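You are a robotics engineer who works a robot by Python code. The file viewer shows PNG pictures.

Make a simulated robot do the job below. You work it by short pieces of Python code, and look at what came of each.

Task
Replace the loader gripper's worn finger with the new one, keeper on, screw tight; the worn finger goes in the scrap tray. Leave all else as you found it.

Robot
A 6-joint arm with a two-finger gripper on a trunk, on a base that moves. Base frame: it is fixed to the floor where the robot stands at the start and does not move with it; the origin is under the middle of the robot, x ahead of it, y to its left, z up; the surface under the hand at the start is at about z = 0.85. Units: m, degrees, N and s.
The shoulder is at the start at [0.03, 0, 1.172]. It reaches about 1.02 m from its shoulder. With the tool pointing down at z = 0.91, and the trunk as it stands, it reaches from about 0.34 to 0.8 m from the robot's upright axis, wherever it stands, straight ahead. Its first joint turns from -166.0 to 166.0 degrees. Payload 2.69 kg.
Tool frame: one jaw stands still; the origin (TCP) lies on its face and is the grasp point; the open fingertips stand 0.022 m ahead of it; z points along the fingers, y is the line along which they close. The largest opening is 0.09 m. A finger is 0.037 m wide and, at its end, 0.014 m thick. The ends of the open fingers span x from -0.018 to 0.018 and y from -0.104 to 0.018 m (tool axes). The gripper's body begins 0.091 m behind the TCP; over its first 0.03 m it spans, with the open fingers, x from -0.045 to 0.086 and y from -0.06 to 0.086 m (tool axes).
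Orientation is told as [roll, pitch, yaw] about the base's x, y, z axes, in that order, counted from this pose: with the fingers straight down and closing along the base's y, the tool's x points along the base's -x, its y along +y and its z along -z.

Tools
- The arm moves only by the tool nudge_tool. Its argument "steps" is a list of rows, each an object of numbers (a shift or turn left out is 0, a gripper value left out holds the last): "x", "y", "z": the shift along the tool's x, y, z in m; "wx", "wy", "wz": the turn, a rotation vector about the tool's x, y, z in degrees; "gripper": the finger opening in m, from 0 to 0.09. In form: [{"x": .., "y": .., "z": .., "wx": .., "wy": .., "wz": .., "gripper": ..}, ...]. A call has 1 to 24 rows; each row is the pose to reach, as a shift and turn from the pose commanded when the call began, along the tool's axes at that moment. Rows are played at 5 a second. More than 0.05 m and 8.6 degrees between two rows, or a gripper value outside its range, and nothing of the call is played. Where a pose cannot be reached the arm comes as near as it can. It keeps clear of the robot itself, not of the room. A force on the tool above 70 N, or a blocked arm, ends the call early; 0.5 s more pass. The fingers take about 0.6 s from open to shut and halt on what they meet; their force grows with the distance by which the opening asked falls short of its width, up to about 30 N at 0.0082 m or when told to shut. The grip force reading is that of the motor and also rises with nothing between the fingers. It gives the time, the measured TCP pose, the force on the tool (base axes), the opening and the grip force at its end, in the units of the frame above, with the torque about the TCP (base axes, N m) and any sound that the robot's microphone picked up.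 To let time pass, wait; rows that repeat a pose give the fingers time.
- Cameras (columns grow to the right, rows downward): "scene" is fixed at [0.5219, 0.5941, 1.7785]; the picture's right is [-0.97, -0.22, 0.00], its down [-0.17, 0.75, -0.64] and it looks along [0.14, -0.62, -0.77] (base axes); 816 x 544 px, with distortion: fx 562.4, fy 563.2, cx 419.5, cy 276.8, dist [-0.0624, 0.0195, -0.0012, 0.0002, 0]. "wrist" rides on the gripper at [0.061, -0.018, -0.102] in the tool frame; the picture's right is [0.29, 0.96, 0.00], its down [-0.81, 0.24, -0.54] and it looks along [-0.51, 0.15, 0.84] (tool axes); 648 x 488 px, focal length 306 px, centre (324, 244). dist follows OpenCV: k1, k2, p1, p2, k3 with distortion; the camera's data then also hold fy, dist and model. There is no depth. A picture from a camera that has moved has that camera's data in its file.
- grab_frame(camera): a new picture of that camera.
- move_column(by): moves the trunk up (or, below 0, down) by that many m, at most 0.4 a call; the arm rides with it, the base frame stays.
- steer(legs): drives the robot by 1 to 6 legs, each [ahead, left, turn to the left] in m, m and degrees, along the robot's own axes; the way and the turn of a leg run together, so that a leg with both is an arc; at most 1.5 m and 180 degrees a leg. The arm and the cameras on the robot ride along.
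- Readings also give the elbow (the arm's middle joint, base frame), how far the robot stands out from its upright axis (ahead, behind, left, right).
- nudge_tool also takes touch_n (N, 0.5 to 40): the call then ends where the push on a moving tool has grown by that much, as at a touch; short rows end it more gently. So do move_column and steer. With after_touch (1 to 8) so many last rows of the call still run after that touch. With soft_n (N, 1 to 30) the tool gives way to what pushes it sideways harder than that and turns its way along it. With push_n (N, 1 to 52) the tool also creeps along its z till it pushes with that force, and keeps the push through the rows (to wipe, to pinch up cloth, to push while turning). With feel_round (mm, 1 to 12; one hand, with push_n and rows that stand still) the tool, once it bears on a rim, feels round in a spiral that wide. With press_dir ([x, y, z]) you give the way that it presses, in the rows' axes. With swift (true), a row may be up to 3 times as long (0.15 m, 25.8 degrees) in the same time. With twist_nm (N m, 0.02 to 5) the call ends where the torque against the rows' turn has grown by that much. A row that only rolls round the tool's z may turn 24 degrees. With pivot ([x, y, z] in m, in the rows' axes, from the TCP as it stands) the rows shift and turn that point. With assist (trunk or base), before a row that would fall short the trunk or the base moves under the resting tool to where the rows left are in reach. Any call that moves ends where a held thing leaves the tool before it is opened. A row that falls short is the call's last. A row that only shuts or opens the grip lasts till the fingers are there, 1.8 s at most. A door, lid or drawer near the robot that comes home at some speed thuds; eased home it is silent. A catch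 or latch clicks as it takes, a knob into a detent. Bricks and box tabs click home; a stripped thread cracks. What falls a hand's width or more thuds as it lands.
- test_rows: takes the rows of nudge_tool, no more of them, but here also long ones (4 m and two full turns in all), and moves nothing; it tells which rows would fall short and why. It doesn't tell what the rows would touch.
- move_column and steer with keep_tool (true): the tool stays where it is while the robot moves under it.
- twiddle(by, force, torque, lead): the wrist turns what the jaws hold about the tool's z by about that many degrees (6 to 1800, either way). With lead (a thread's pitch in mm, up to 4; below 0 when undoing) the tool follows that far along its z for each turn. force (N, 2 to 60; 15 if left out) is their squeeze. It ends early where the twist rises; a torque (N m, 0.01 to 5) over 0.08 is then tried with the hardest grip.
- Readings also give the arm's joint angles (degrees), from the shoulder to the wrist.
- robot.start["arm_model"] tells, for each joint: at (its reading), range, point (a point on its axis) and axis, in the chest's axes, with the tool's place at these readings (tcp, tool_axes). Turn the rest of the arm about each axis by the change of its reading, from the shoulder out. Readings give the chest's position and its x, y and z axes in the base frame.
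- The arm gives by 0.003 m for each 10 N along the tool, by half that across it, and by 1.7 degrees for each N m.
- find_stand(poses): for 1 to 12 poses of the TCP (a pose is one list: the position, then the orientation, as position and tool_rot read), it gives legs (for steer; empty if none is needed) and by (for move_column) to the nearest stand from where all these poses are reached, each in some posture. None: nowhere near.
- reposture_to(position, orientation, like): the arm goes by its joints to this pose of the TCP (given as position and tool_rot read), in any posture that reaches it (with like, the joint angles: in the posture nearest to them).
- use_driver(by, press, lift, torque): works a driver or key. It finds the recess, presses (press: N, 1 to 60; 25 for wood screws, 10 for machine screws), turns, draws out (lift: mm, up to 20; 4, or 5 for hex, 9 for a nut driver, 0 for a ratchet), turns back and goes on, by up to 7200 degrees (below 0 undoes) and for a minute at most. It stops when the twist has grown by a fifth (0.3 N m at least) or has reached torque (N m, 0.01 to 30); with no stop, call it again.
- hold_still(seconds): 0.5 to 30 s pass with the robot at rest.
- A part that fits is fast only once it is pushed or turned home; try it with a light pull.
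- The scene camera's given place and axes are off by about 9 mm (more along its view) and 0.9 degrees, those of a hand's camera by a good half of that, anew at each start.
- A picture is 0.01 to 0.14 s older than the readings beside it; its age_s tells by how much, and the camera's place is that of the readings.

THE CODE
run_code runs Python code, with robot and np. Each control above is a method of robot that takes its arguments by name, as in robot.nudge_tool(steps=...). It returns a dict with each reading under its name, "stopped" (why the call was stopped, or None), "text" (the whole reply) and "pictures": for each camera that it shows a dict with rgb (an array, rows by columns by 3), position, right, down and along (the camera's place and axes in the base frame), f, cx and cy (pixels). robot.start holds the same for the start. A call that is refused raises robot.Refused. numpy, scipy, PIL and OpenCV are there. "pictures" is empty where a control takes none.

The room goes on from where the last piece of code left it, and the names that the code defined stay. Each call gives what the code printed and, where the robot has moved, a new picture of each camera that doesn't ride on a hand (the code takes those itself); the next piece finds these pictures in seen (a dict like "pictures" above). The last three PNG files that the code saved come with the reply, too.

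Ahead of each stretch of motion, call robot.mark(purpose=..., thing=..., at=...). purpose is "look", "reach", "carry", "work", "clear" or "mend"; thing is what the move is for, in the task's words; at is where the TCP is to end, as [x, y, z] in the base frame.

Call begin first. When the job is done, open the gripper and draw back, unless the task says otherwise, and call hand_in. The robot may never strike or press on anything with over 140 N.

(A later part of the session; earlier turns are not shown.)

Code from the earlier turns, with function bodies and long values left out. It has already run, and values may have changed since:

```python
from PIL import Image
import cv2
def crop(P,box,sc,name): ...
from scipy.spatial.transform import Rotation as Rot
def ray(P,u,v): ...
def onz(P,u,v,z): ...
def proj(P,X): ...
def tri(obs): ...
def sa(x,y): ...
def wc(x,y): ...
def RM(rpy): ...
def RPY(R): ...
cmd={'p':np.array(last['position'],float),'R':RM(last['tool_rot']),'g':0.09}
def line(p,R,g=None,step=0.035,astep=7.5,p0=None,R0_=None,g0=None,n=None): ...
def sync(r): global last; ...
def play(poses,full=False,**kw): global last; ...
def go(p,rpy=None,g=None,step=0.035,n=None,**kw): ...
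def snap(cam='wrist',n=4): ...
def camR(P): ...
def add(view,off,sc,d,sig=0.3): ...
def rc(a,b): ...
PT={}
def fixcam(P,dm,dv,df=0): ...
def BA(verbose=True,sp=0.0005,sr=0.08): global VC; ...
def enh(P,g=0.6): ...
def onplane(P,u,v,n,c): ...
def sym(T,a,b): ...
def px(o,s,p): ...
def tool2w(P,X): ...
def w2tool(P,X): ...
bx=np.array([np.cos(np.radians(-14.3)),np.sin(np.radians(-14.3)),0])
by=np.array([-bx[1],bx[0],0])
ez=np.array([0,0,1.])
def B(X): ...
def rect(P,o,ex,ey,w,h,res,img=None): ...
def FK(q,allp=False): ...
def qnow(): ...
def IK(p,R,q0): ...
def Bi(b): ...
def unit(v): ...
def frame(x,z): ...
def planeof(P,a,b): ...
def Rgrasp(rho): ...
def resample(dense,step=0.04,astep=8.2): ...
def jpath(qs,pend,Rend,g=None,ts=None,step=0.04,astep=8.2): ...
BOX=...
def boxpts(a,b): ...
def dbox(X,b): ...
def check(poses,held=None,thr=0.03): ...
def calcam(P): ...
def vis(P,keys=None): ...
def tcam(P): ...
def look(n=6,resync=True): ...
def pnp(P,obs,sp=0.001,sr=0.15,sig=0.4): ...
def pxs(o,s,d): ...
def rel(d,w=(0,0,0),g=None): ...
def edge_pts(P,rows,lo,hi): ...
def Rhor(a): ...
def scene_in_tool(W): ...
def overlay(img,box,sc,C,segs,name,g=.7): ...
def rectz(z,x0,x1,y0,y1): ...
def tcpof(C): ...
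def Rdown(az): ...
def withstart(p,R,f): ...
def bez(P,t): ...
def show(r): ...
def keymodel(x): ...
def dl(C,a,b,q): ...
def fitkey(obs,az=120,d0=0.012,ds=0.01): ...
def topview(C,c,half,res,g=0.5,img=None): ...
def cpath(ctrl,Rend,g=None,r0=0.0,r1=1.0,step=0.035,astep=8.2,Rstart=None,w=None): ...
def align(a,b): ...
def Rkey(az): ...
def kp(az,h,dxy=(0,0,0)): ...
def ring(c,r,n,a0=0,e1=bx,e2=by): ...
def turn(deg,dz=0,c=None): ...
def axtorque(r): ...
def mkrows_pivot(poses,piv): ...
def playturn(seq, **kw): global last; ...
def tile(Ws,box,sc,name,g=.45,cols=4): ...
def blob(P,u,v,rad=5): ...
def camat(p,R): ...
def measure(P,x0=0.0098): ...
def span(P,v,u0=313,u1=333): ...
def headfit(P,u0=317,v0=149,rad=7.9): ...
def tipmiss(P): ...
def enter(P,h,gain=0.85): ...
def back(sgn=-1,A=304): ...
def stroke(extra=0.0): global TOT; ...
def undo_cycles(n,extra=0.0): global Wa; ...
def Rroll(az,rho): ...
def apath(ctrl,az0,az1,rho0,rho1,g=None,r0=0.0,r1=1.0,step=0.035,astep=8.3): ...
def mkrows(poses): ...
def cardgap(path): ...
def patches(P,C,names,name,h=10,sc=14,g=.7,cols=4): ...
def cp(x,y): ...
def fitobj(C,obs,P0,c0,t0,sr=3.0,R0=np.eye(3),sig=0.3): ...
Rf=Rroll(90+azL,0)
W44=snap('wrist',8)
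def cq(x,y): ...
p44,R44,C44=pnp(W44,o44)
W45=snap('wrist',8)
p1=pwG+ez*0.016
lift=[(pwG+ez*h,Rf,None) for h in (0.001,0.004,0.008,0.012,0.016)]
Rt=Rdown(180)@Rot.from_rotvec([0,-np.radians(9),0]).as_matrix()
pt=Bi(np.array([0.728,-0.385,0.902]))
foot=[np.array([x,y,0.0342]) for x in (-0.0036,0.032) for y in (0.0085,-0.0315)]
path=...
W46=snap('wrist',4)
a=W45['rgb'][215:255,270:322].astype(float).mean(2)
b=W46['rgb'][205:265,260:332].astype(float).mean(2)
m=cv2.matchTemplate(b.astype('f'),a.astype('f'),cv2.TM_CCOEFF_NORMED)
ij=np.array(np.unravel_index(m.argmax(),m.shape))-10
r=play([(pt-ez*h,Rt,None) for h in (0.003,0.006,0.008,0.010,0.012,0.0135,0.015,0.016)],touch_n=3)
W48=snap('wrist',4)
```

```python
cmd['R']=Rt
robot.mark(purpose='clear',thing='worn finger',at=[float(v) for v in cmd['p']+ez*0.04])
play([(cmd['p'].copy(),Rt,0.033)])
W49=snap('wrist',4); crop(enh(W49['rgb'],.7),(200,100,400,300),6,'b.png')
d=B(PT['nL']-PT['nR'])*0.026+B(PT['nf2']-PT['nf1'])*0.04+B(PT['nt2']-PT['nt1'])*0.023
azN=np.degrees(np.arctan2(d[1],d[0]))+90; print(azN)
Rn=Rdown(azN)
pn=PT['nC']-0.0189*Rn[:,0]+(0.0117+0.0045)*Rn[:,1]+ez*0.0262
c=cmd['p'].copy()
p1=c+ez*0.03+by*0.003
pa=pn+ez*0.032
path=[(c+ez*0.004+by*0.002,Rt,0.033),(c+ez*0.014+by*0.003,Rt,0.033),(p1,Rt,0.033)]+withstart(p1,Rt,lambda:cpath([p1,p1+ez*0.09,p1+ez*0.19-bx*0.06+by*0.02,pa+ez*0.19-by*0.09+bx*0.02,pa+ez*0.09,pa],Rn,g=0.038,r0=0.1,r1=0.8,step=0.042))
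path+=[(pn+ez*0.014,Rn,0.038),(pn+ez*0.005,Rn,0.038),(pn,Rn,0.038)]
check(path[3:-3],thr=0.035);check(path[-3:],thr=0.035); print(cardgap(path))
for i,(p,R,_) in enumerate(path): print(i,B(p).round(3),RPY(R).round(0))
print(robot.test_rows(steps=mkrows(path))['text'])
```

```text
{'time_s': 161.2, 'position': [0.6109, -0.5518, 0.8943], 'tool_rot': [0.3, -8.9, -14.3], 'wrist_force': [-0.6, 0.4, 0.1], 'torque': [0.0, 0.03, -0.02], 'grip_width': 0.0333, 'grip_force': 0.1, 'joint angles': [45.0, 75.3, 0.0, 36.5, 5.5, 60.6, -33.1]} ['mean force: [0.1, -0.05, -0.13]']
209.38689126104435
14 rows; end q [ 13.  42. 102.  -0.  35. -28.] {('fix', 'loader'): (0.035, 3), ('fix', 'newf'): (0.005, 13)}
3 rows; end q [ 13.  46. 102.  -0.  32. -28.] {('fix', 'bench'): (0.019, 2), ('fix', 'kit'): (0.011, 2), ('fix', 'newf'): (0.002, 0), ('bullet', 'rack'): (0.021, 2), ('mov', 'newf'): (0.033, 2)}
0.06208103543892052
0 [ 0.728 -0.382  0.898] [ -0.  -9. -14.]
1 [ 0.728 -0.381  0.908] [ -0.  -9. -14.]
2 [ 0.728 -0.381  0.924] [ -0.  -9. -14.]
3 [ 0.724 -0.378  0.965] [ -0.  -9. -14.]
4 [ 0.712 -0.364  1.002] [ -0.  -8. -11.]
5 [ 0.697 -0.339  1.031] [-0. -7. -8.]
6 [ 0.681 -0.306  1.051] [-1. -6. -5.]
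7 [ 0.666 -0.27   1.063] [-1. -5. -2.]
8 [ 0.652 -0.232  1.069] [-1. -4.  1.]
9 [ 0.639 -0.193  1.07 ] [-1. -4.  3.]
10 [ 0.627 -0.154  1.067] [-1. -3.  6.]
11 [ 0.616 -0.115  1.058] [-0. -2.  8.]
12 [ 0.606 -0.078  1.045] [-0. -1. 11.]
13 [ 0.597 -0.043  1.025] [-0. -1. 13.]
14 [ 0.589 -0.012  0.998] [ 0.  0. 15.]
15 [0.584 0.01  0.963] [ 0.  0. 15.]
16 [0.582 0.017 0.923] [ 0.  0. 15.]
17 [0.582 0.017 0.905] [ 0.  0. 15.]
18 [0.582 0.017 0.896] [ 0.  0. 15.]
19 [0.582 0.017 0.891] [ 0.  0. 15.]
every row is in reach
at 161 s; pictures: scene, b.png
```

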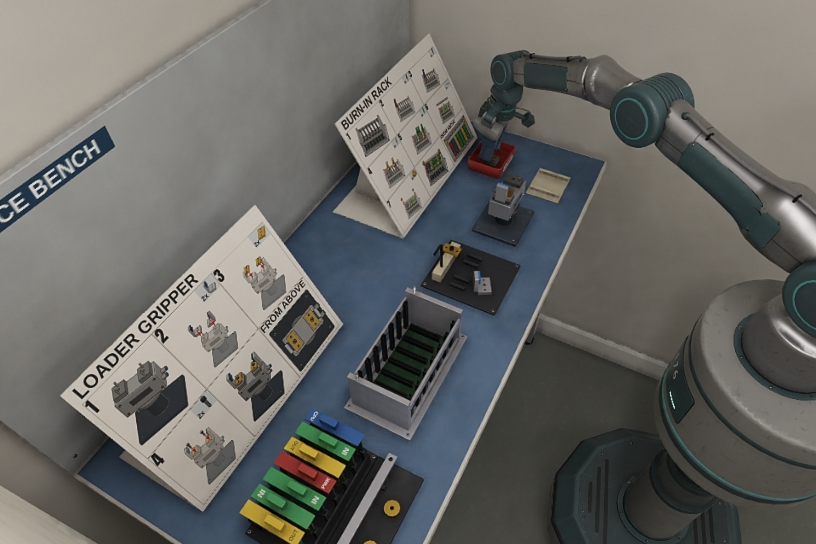

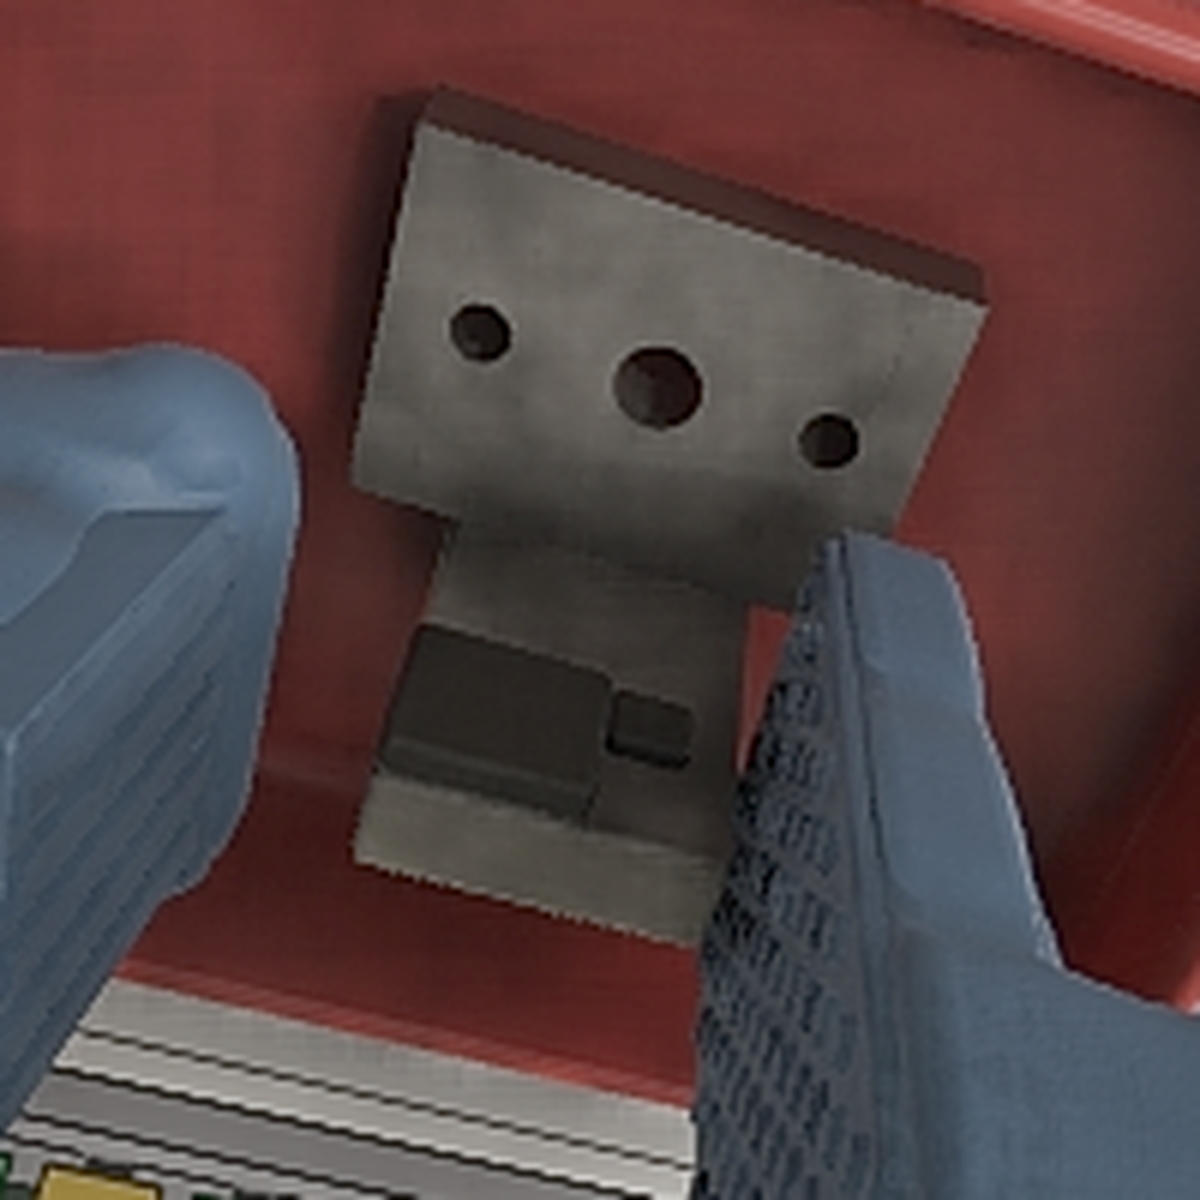

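```python
pa=pn+ez*0.045+Rn[:,1]*0.001
path=[(c+ez*0.004+by*0.002,Rt,0.033),(c+ez*0.014+by*0.003,Rt,0.033),(p1,Rt,0.033)]+withstart(p1,Rt,lambda:cpath([p1,p1+ez*0.09,p1+ez*0.18-bx*0.06+by*0.02,pa+ez*0.16-by*0.09+bx*0.02,pa+ez*0.07,pa],Rn,g=0.038,r0=0.1,r1=0.8,step=0.042))
path+=[(pn+ez*0.026+Rn[:,1]*0.001,Rn,0.038),(pn+ez*0.013,Rn,0.038),(pn+ez*0.004,Rn,0.038),(pn,Rn,0.038)]
robot.mark(purpose='reach',thing='new finger',at=[float(v) for v in pn])
play(path[:9]); print(B(cmd['p']))
W50=snap('wrist',8)
Image.fromarray(enh(W50['rgb'],.7)).resize((1296,976),Image.LANCZOS).save('a.png')
print(vis(W50))
```

```text
{'time_s': 164.2, 'position': [0.5754, -0.389, 1.0633], 'tool_rot': [-0.4, -4.6, 0.8], 'wrist_force': [-0.8, -1.5, 0.3], 'torque': [-0.03, 0.02, -0.01], 'grip_width': 0.038, 'grip_force': 0.1, 'joint angles': [36.5, 42.0, 0.0, 76.4, 3.0, 57.6, -38.7]} []
[ 0.6537 -0.2362  1.0604]
{'bFL': array([395.8, 161.2]), 'bNL': array([464.5,  74.2]), 'blk1': array([443.4, 225.8]), 'blk3': array([521.7, 253.3]), 'blk4': array([457.7, 212. ]), 'gkN': array([460.9, 130.8]), 'gkc1': array([453.6, 111.7]), 'gkc2': array([481.8, 132.1]), 'gt1': array([505.9, 170.5]), 'gt2': array([472.2, 203.2]), 'h1': array([467.4, 229.8]), 'h2': array([499.2, 249.7]), 'kFL': array([504. , 264.6]), 'kFR': array([421.5, 213.7]), 'kNL': array([633.9, 163. ]), 'kNR': array([545.9,  82. ]), 'nC': array([569.6, 173.1]), 'nL': array([582.5, 173.7]), 'nR': array([556.6, 172.6]), 'nf1': array([556. , 159.3]), 'nf2': array([597.6, 161.5]), 'nt1': array([565.8, 208.6]), 'nt2': array([590.5, 209.7]), 'scr': array([365.3,  93.7]), 'wkF': array([351.1, 113.3]), 'wkN': array([379.3,  69.3]), 'wkc1': array([368.8,  45. ]), 'wkc2': array([403. ,  70.9]), 'wkc3': array([360.6, 132.9]), 'wkc4': array([329.6, 112.1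]), 'wt1': array([316.2,  98. ]), 'wt2': array([343.6,  49.2]), 'bFR': array([305.2, 101.6]), 'blk2': array([506.9, 264.8]), 'gkF': array([430. , 166.8]), 'K0': array([403.1,  70.9]), 'K1': array([361.5, 132.6]), 'K2': array([329.3, 112. ]), 'K3': array([369. ,  44.2]), 'KN': array([379.4,  69. ]), 'KF': array([351.3, 113.1])}
at 164 s; pictures: scene, a.png
```

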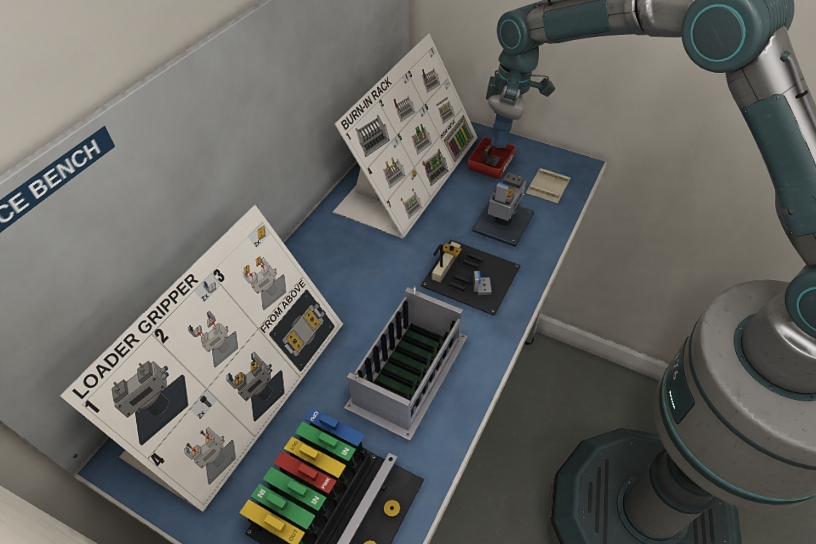

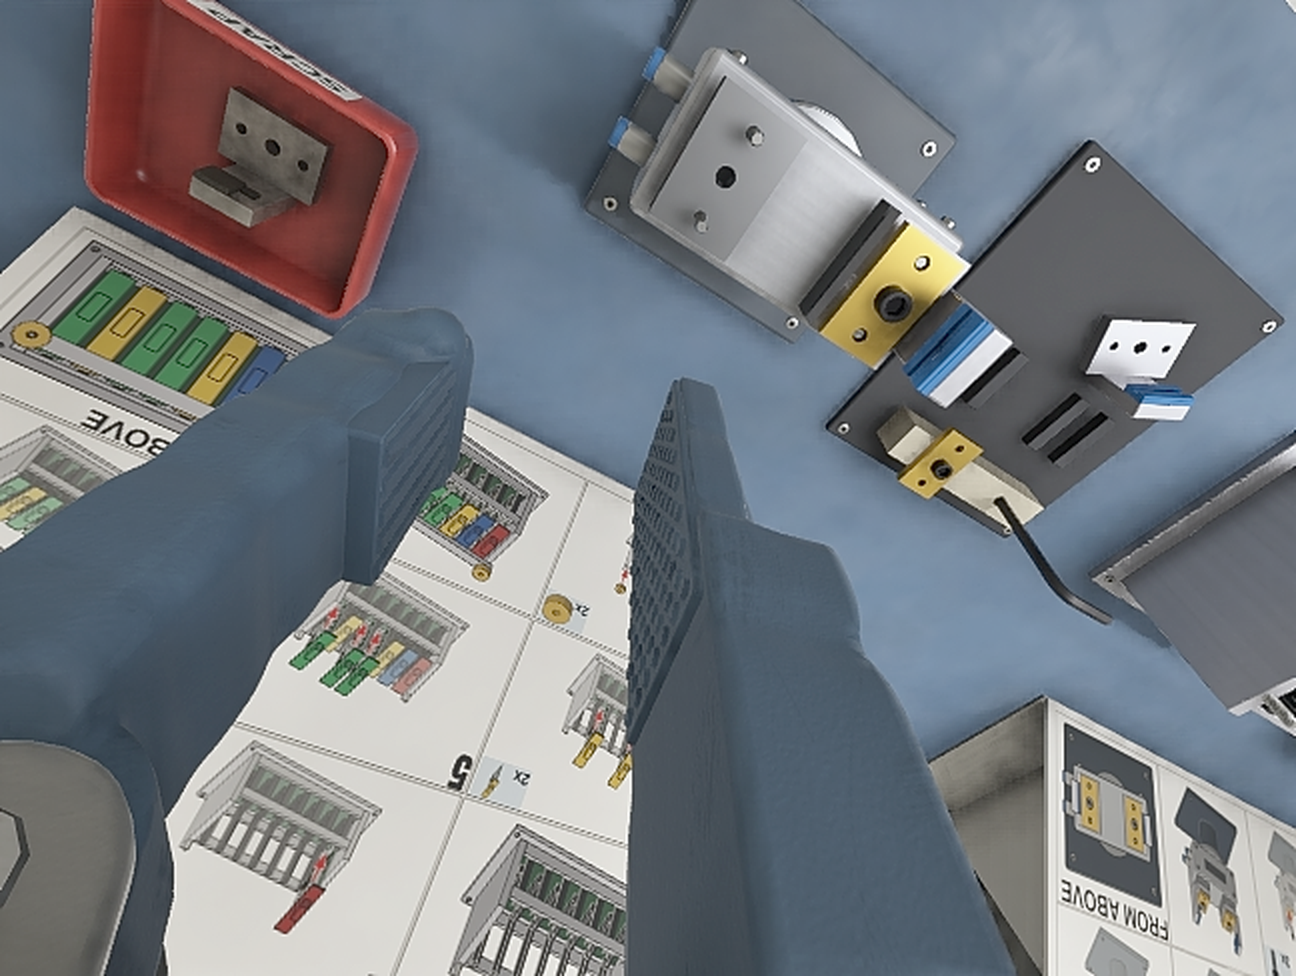

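```python
rd50=patches(W50,calcam(W50),['bFL','bNL','bFR','kNR','kFR','kNL','gkN','gkF','nC','nR','nL','gkc1'],'c.png')
crop(enh(W50['rgb'],.8),(320,30,420,140),10,'b.png')
play(path[9:])
W51=snap('wrist',8)
Image.fromarray(enh(W51['rgb'],.7)).resize((1296,976),Image.LANCZOS).save('a.png')
```

```text
bFL dot at [136 142]
bNL dot at [413 142]
bFR dot at [702 134]
kNR dot at [978 139]
kFR dot at [133 415]
kNL dot at [418 420]
gkN dot at [698 417]
gkF dot at [979 417]
nC dot at [134 702]
nR dot at [414 693]
nL dot at [706 696]
gkc1 dot at [974 695]
{'time_s': 167.9, 'position': [0.5661, -0.1261, 0.8948], 'tool_rot': [-0.1, -0.1, 15.0], 'wrist_force': [-0.1, 0.0, -0.5], 'torque': [-0.01, 0.0, -0.03], 'grip_width': 0.038, 'grip_force': 0.0, 'joint angles': [13.2, 44.8, 0.0, 103.1, 0.0, 31.8, -28.2]} []
at 168 s; pictures: scene, c.png, b.png, a.png
```

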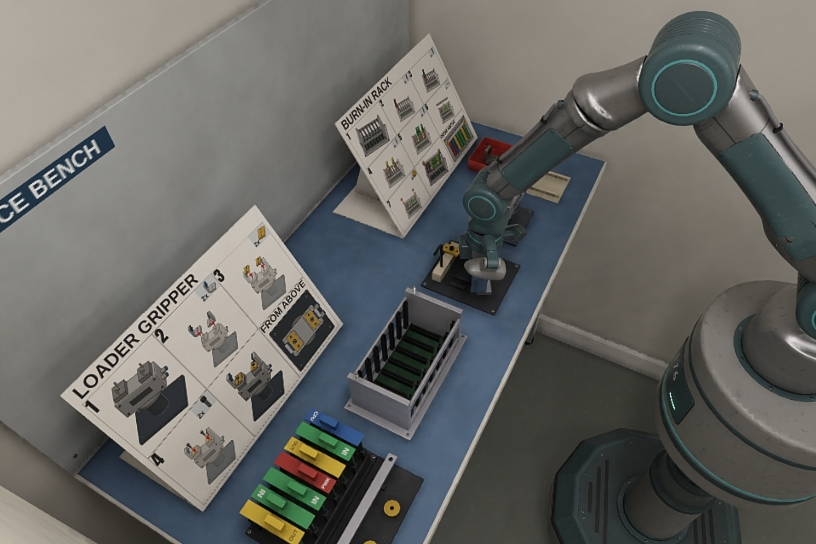

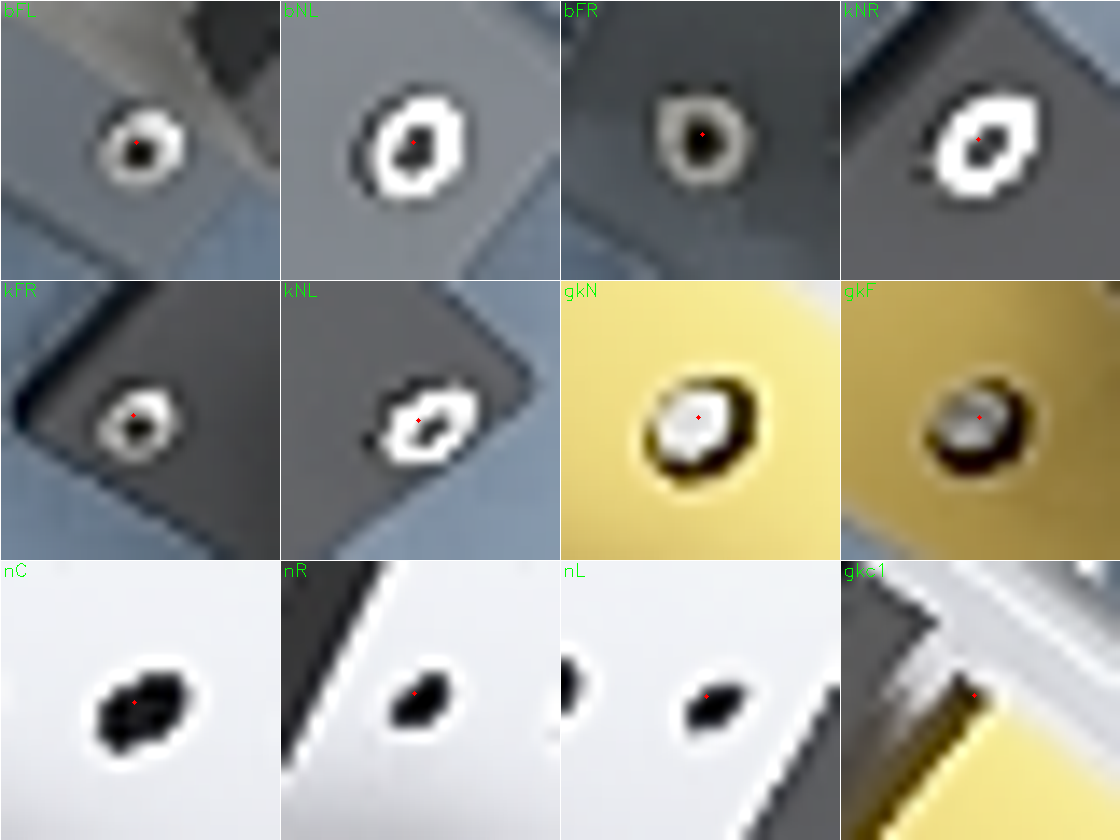

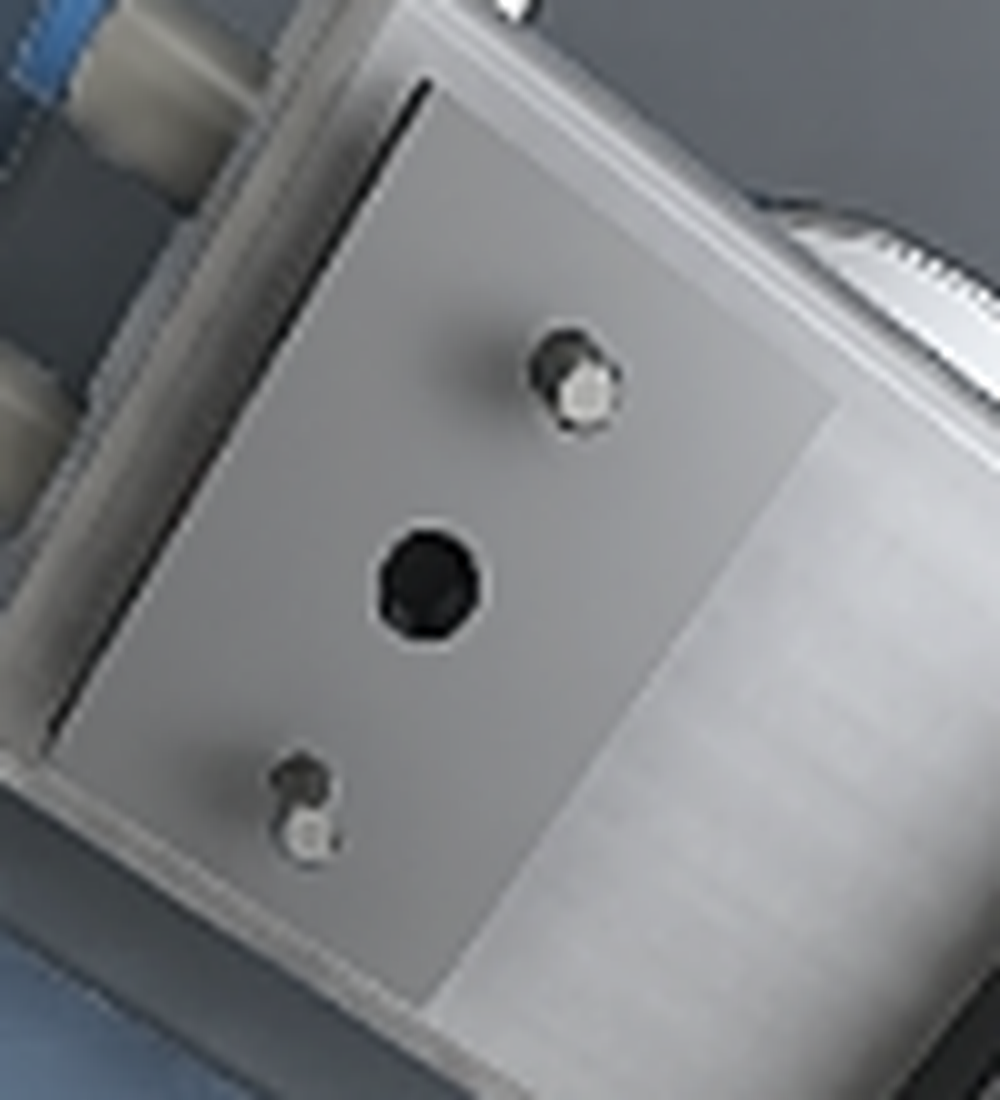

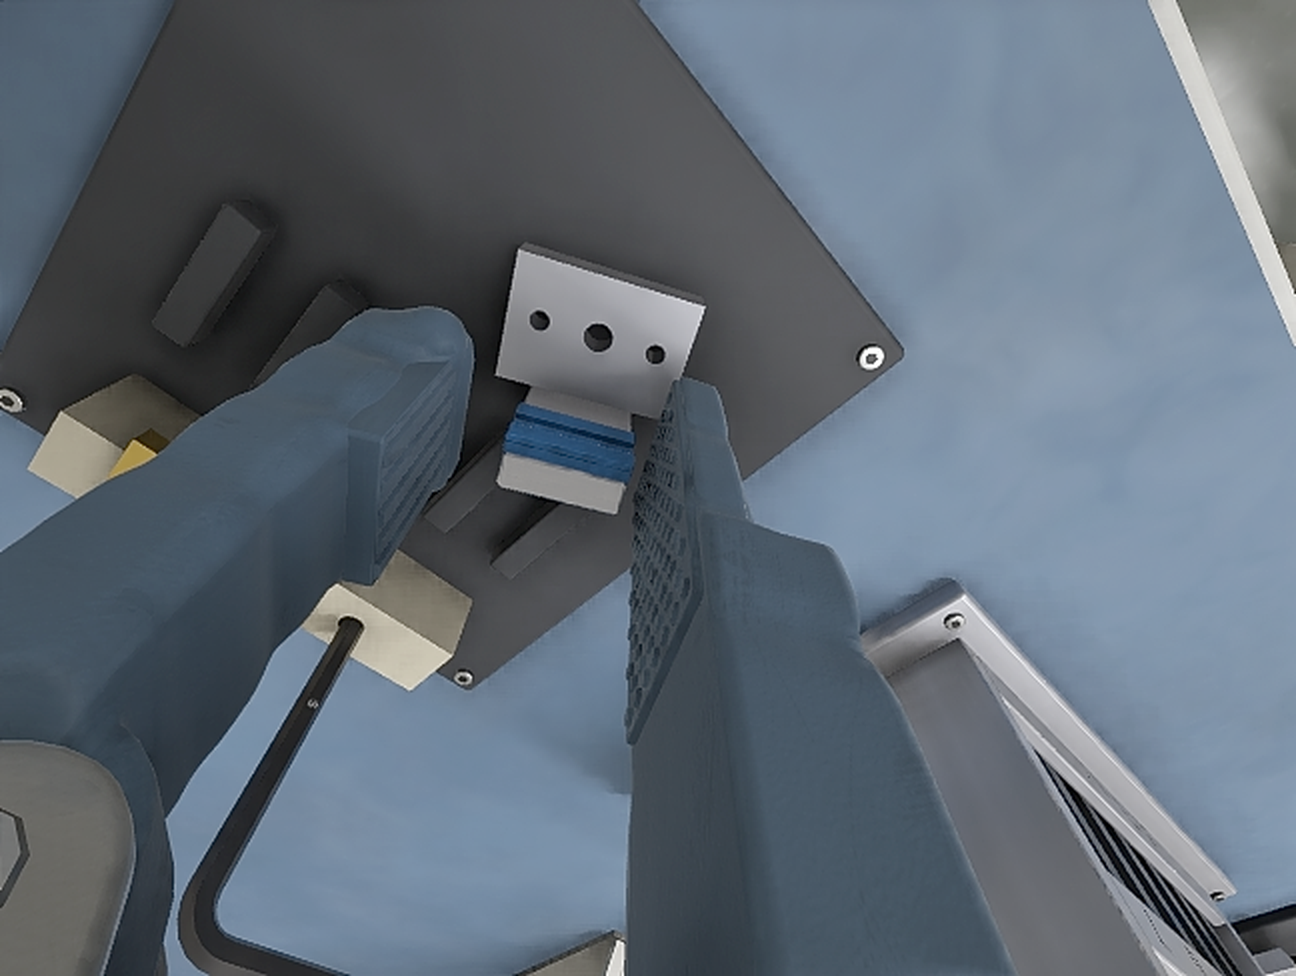

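```python
o50=rd50({'bFL':(140,151),'bNL':(415,150),'bFR':(703,141),'kNR':(986,147),'kFR':(137,427),'kNL':(428,429),'gkN':(701,431),'gkF':(978,429),'nC':(142,712),'nR':(420,702),'nL':(714,707)})
p50,R50,C50=pnp(W50,o50)
c5=lambda x,y:(320+x/10,30+y/10)
print('dN',[ (B(a),b) for a,b in [tri([(C50,*c5(586,395)),(C44,*cq(429,347))])]])
print('dF',[ (B(a),b) for a,b in [tri([(C50,*c5(308,834)),(C44,*cq(795,453))])]])
for n,uv,z in [('dN',(586,395),.972),('dF',(308,834),.972),('hole',(429,585),.9616),('c_no',(435,83),.9616),('c_fo',(46,760),.9616),('c_fi',(420,1010),.9616),('c_ni',(842,400),.9616)]: print(n,B(onz(C50,*c5(*uv),z)).round(4))
rd51=patches(W51,calcam(W51),['kNL','kFL','kFR','blk2','blk3','blk1','blk4','nC'],'c.png')
crop(enh(W51['rgb'],.7),(200,100,400,300),6,'b.png')
```

```text
pnp shift mm [-0.28  0.23 -0.57] [-0.07  0.01 -0.01] res px [-0.1 -0.   0.1  0.   0.   0.1 -0.1  0.  -0.1 -0.2 -0.   0.  -0.  -0.1
  0.2  0.  -0.1 -0.   0.   0.1  0.  -0.1] 
 tcp [ 0.575  -0.3905  1.0644] [-0.41 -4.62  0.81]
dN [(array([ 0.5987, -0.2403,  0.9719]), [0.0003, 0.0003])]
dF [(array([ 0.6246, -0.2403,  0.9722]), [0.0003, 0.0003])]
dN [ 0.5984 -0.2402  0.972 ]
dF [ 0.6244 -0.2402  0.972 ]
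hole [ 0.6111 -0.2403  0.9616]
c_no [ 0.5913 -0.2543  0.9616]
c_fo [ 0.631  -0.2542  0.9616]
c_fi [ 0.631  -0.2266  0.9616]
c_ni [ 0.5913 -0.2262  0.9616]
kNL dot at [137 137]
kFL dot at [417 144]
kFR dot at [704 144]
blk2 dot at [975 145]
blk3 dot at [142 416]
blk1 dot at [417 418]
blk4 dot at [700 416]
nC dot at [973 426]
at 168 s; pictures: c.png, b.png
```

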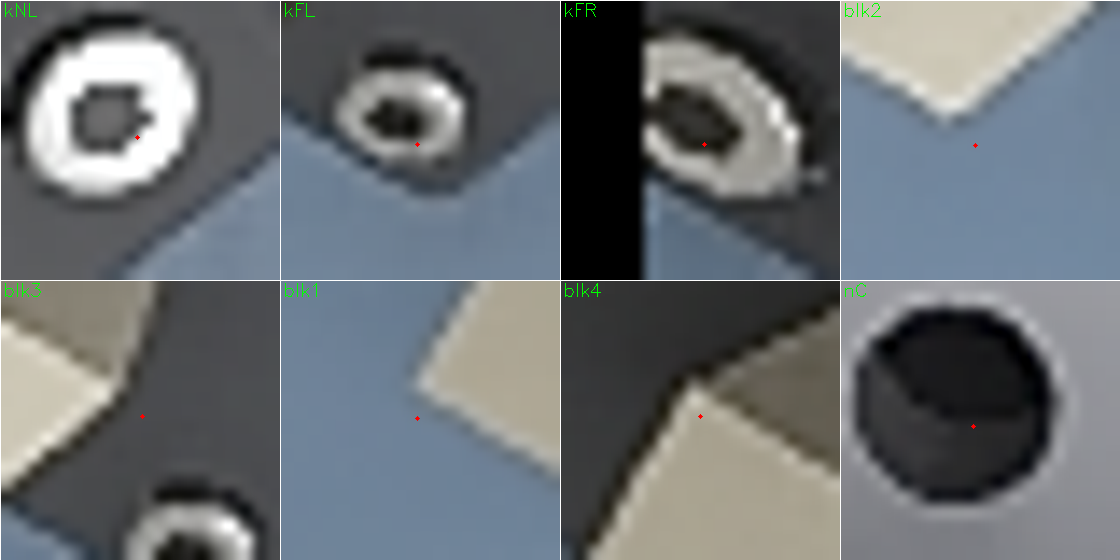

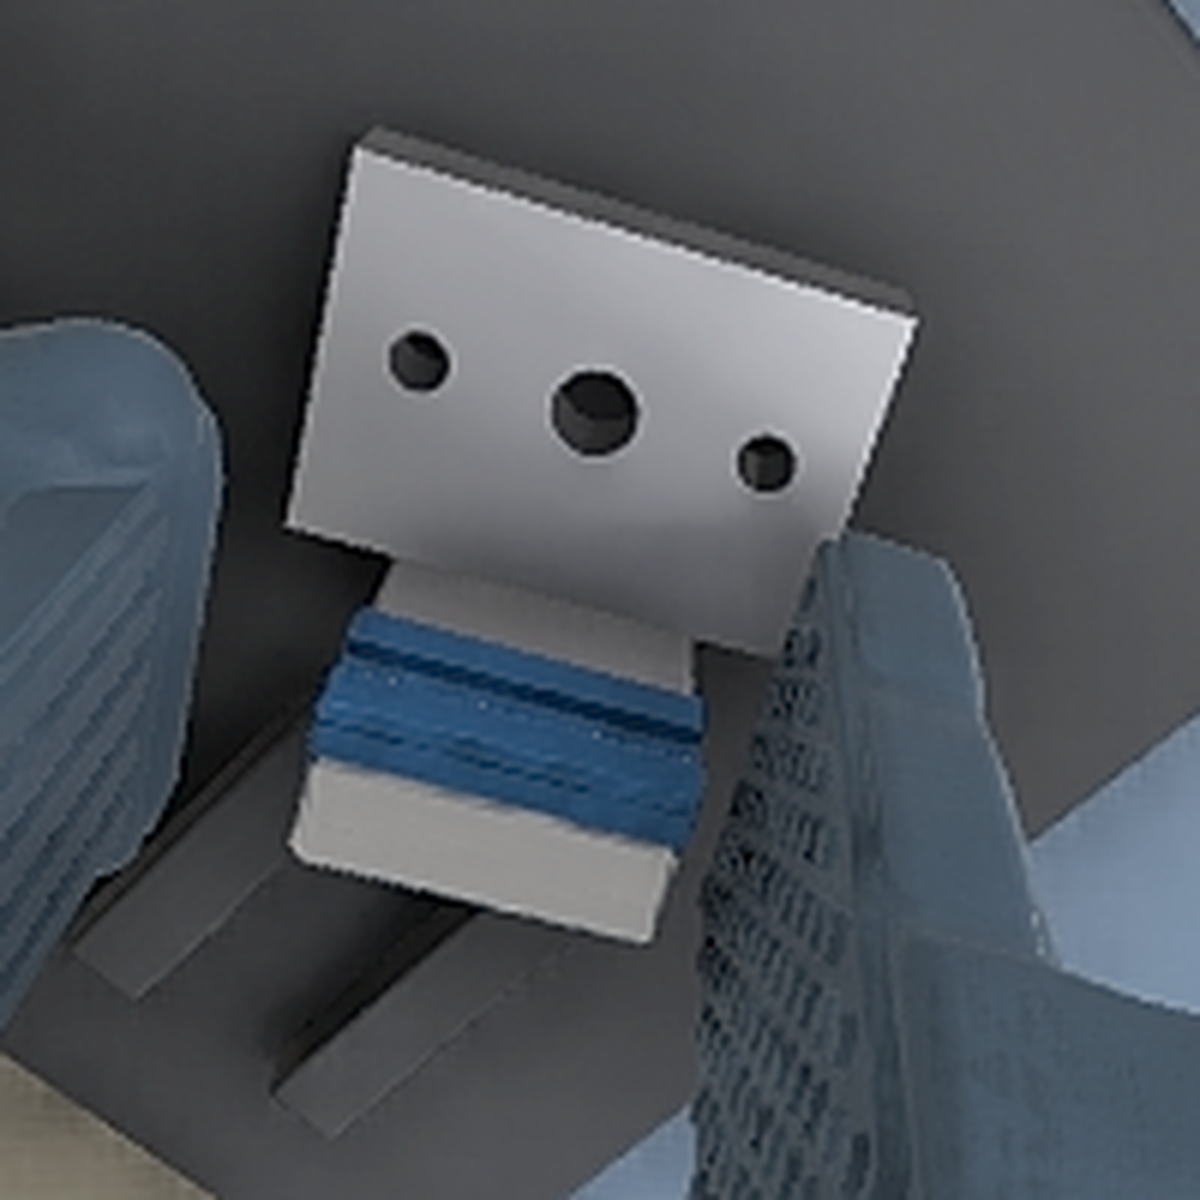

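```python
o51=rd51({'kNL':(108,118),'kFL':(398,118),'kFR':(694,120),'blk2':(950,127),'blk3':(122,390),'blk1':(412,386),'blk4':(692,380)})
o51.update({'nC':cq(594,413),'nR':cq(419,361),'nL':cq(767,463),'nf1':cq(356,147),'nf2':cq(918,322)})
p51,R51,C51=pnp(W51,o51)
print('tcp',B(p51),'minus cmd',B(p51-cmd['p'])*1e3)
print('hole centre in tool',R51.T@(PT['nC']-p51), 'nt2',R51.T@(PT['nt2']-p51),'nt1',R51.T@(PT['nt1']-p51))
print(Rot.from_matrix(Rn.T@R51).as_rotvec(degrees=True))
PT['dN']=Bi(np.array([0.5984,-0.2402,0.972]));PT['dF']=Bi(np.array([0.6244,-0.2402,0.972]))
# worn finger as it sat in the grip
FM={'hN':np.array([-0.013,0,0]),'hC':np.zeros(3),'hF':np.array([0.013,0,0]),'c0':np.array([-0.0199,0.0132,0]),'c1':np.array([0.0199,0.0132,0])}
FM={k:Bi(v) for k,v in FM.items()}
p45,R45,C45=pnp(W45,{'bNR':cq(296,211),'bFR':cq(983,416),'dN':cq(485,380),'dF':cq(841,482)})
print(B(p45),R45.T@((PT['dN']+PT['dF'])/2-ez*0.0024-p45))
```

```text
pnp shift mm [0.09 0.83 1.02] [-0.03  0.05  0.11] res px [-0.   0.1  0.1  0.4  0.2 -0.3  0.5 -0.5  0.1 -0.  -0.3 -0.  -0.1  0.3
 -0.1  0.  -0.   0.4 -0.5 -0.2 -0.1 -0.   0.5 -0.2] 
 tcp [ 0.5659 -0.1273  0.8956] [-0.01  0.01 15.08]
tcp [0.5798 0.0165 0.8956] minus cmd [-2.6009 -0.7429  4.2031]
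hole centre in tool [ 0.0163 -0.0168  0.0304] nt2 [-0.0065 -0.0049 -0.0014] nt1 [-0.0066 -0.0285 -0.0014]
[0.0124 0.0114 0.0037]
pnp shift mm [-0.4   1.02  0.63] [-0.12 -0.15  0.04] res px [ 0.1  0.2  0.4  0.2 -0.4 -0.2  0.1 -0.1] 
 tcp [ 0.54   -0.4045  0.9972] [  -0.09    0.37 -104.43]
[ 0.6232 -0.2585  0.9972] [ 0.0181 -0.0118  0.0277]
at 168 s; pictures: none, as the robot has not moved
```

```python
cmd['p']=p51.copy()
c=p51+Rn@np.array([-0.0022,-0.0047,0.0039])
play([(p51+Rn@np.array([-0.0013,-0.0026,0.0026]),Rn,0.032),(c,Rn,0.027),(c,Rn,0.018)])
W52=snap('wrist',8)
crop(enh(W52['rgb'],.7),(200,100,400,300),6,'b.png')
rd52=patches(W52,calcam(W52),['kNL','kFL','kFR','blk2','blk3','blk1','blk4','nC'],'c.png')
```

```text
{'time_s': 169.7, 'position': [0.5699, -0.1314, 0.8909], 'tool_rot': [0.3, 0.2, 15.0], 'wrist_force': [1.6, 0.6, 0.5], 'torque': [0.01, -0.01, -0.02], 'grip_width': 0.0239, 'grip_force': 17.8, 'joint angles': [13.7, 45.8, 0.0, 101.7, 0.2, 32.5, -28.9]} []
kNL dot at [143 145]
kFL dot at [424 144]
kFR dot at [696 144]
blk2 dot at [975 140]
blk3 dot at [140 418]
blk1 dot at [418 419]
blk4 dot at [699 416]
nC dot at [975 417]
at 170 s; pictures: scene, b.png, c.png
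```

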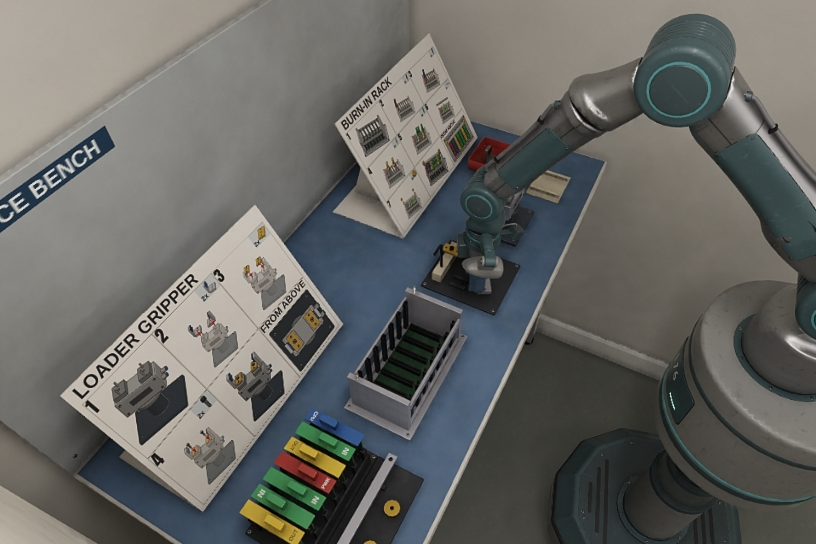

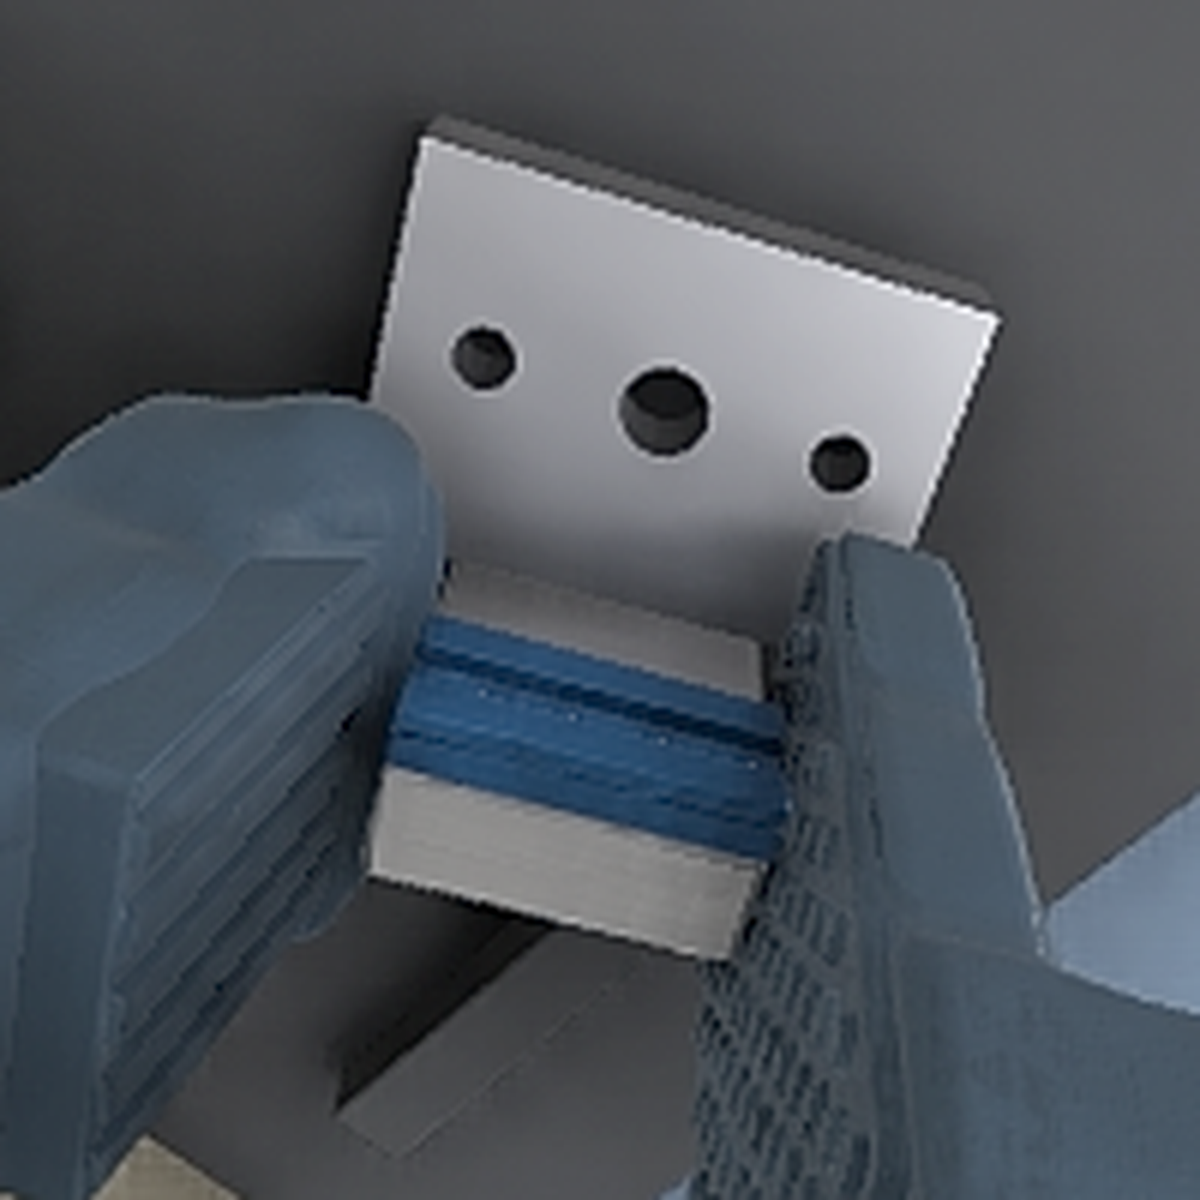

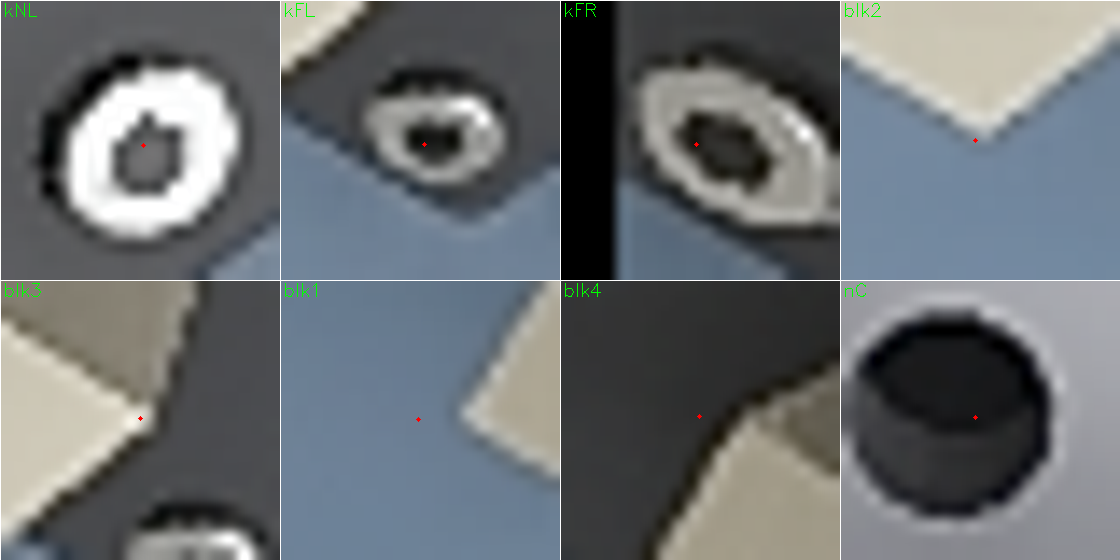

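```python
DC=(PT['dN']+PT['dF'])/2
Rf=Rdown(90)
hT=np.array([0.0186,-0.0120,0.0262])
pseat=DC-ez*0.0024-Rf@hT
robot.mark(purpose='carry',thing='new finger',at=[float(v) for v in pseat])
c=cmd['p'].copy(); p1=c+ez*0.008; hov=pseat+ez*0.017; pa=hov+ez*0.008
path=[(p1,Rn,None)]+withstart(p1,Rn,lambda:apath([p1,p1+ez*0.11,p1+ez*0.21-by*0.05,pa+ez*0.075+by*0.06,pa+ez*0.04,pa],azN,90,0,0,r0=0.05,r1=0.88,step=0.034))+[(hov+ez*0.002,Rf,None),(hov,Rf,None)]
BOX['gblade']=([0.598,-0.17,0.95],[0.625,-0.156,1.001]); BOX['newf']=([0,0,0],[0.01,0.01,0.01])
check(path[2:-4],held=foot,thr=0.035); print(cardgap(path),len(path))
print(robot.test_rows(steps=mkrows(path))['text'])
for i,(p,R,_) in enumerate(path): print(i,B(p).round(3),RPY(R).round(0))
```

```text
13 rows; end q [37. 41. 79.  0. 59. 57.] {('held', 'loader'): (0.02, 12), ('held', 'gblade'): (0.033, 11), ('fix', 'loader'): (0.034, 12)}
0.20108708531027186 19
every row is in reach
0 [0.584 0.013 0.9  ] [ 0.  0. 15.]
1 [0.584 0.011 0.933] [ 0.  0. 13.]
2 [0.585 0.006 0.962] [0. 0. 5.]
3 [ 0.586 -0.004  0.989] [ 0.  0. -3.]
4 [ 0.587 -0.018  1.012] [  0.   0. -11.]
5 [ 0.59  -0.035  1.032] [  0.   0. -20.]
6 [ 0.593 -0.056  1.048] [  0.   0. -28.]
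7 [ 0.597 -0.079  1.061] [  0.   0. -36.]
8 [ 0.601 -0.104  1.069] [  0.   0. -44.]
9 [ 0.605 -0.129  1.074] [  0.   0. -53.]
10 [ 0.609 -0.154  1.076] [  0.   0. -61.]
11 [ 0.613 -0.178  1.074] [  0.   0. -69.]
12 [ 0.617 -0.2    1.07 ] [  0.   0. -77.]
13 [ 0.619 -0.22   1.064] [  0.   0. -86.]
14 [ 0.621 -0.235  1.056] [  0.   0. -94.]
15 [ 0.623 -0.247  1.046] [   0.    0. -102.]
16 [ 0.623 -0.259  1.021] [   0.    0. -104.]
17 [ 0.623 -0.259  1.015] [   0.    0. -104.]
18 [ 0.623 -0.259  1.013] [   0.    0. -104.]
at 170 s; pictures: scene
```

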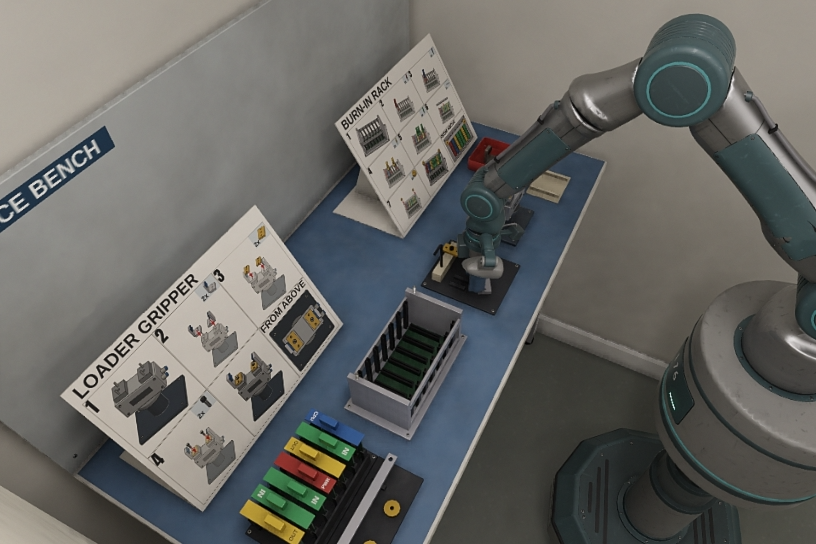

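```python
play(path)
W53=snap('wrist',10)
crop(enh(W53['rgb'],.7),(200,100,400,300),6,'b.png')
Image.fromarray(enh(W53['rgb'],.7)).resize((1296,976),Image.LANCZOS).save('a.png')
tile([W44['rgb'],W45['rgb'],W46['rgb'],W53['rgb']],(270,0,430,140),4,'c.png',g=.7,cols=2)
```

```text
{'time_s': 174.1, 'position': [0.5415, -0.4036, 1.0106], 'tool_rot': [0.0, 0.0, -104.0], 'wrist_force': [0.7, 0.8, 0.3], 'torque': [-0.02, 0.02, -0.02], 'grip_width': 0.0239, 'grip_force': 18.2, 'joint angles': [38.3, 45.2, 0.0, 79.0, 0.1, 55.6, 65.6]} []
at 174 s; pictures: scene, b.png, a.png, c.png
```

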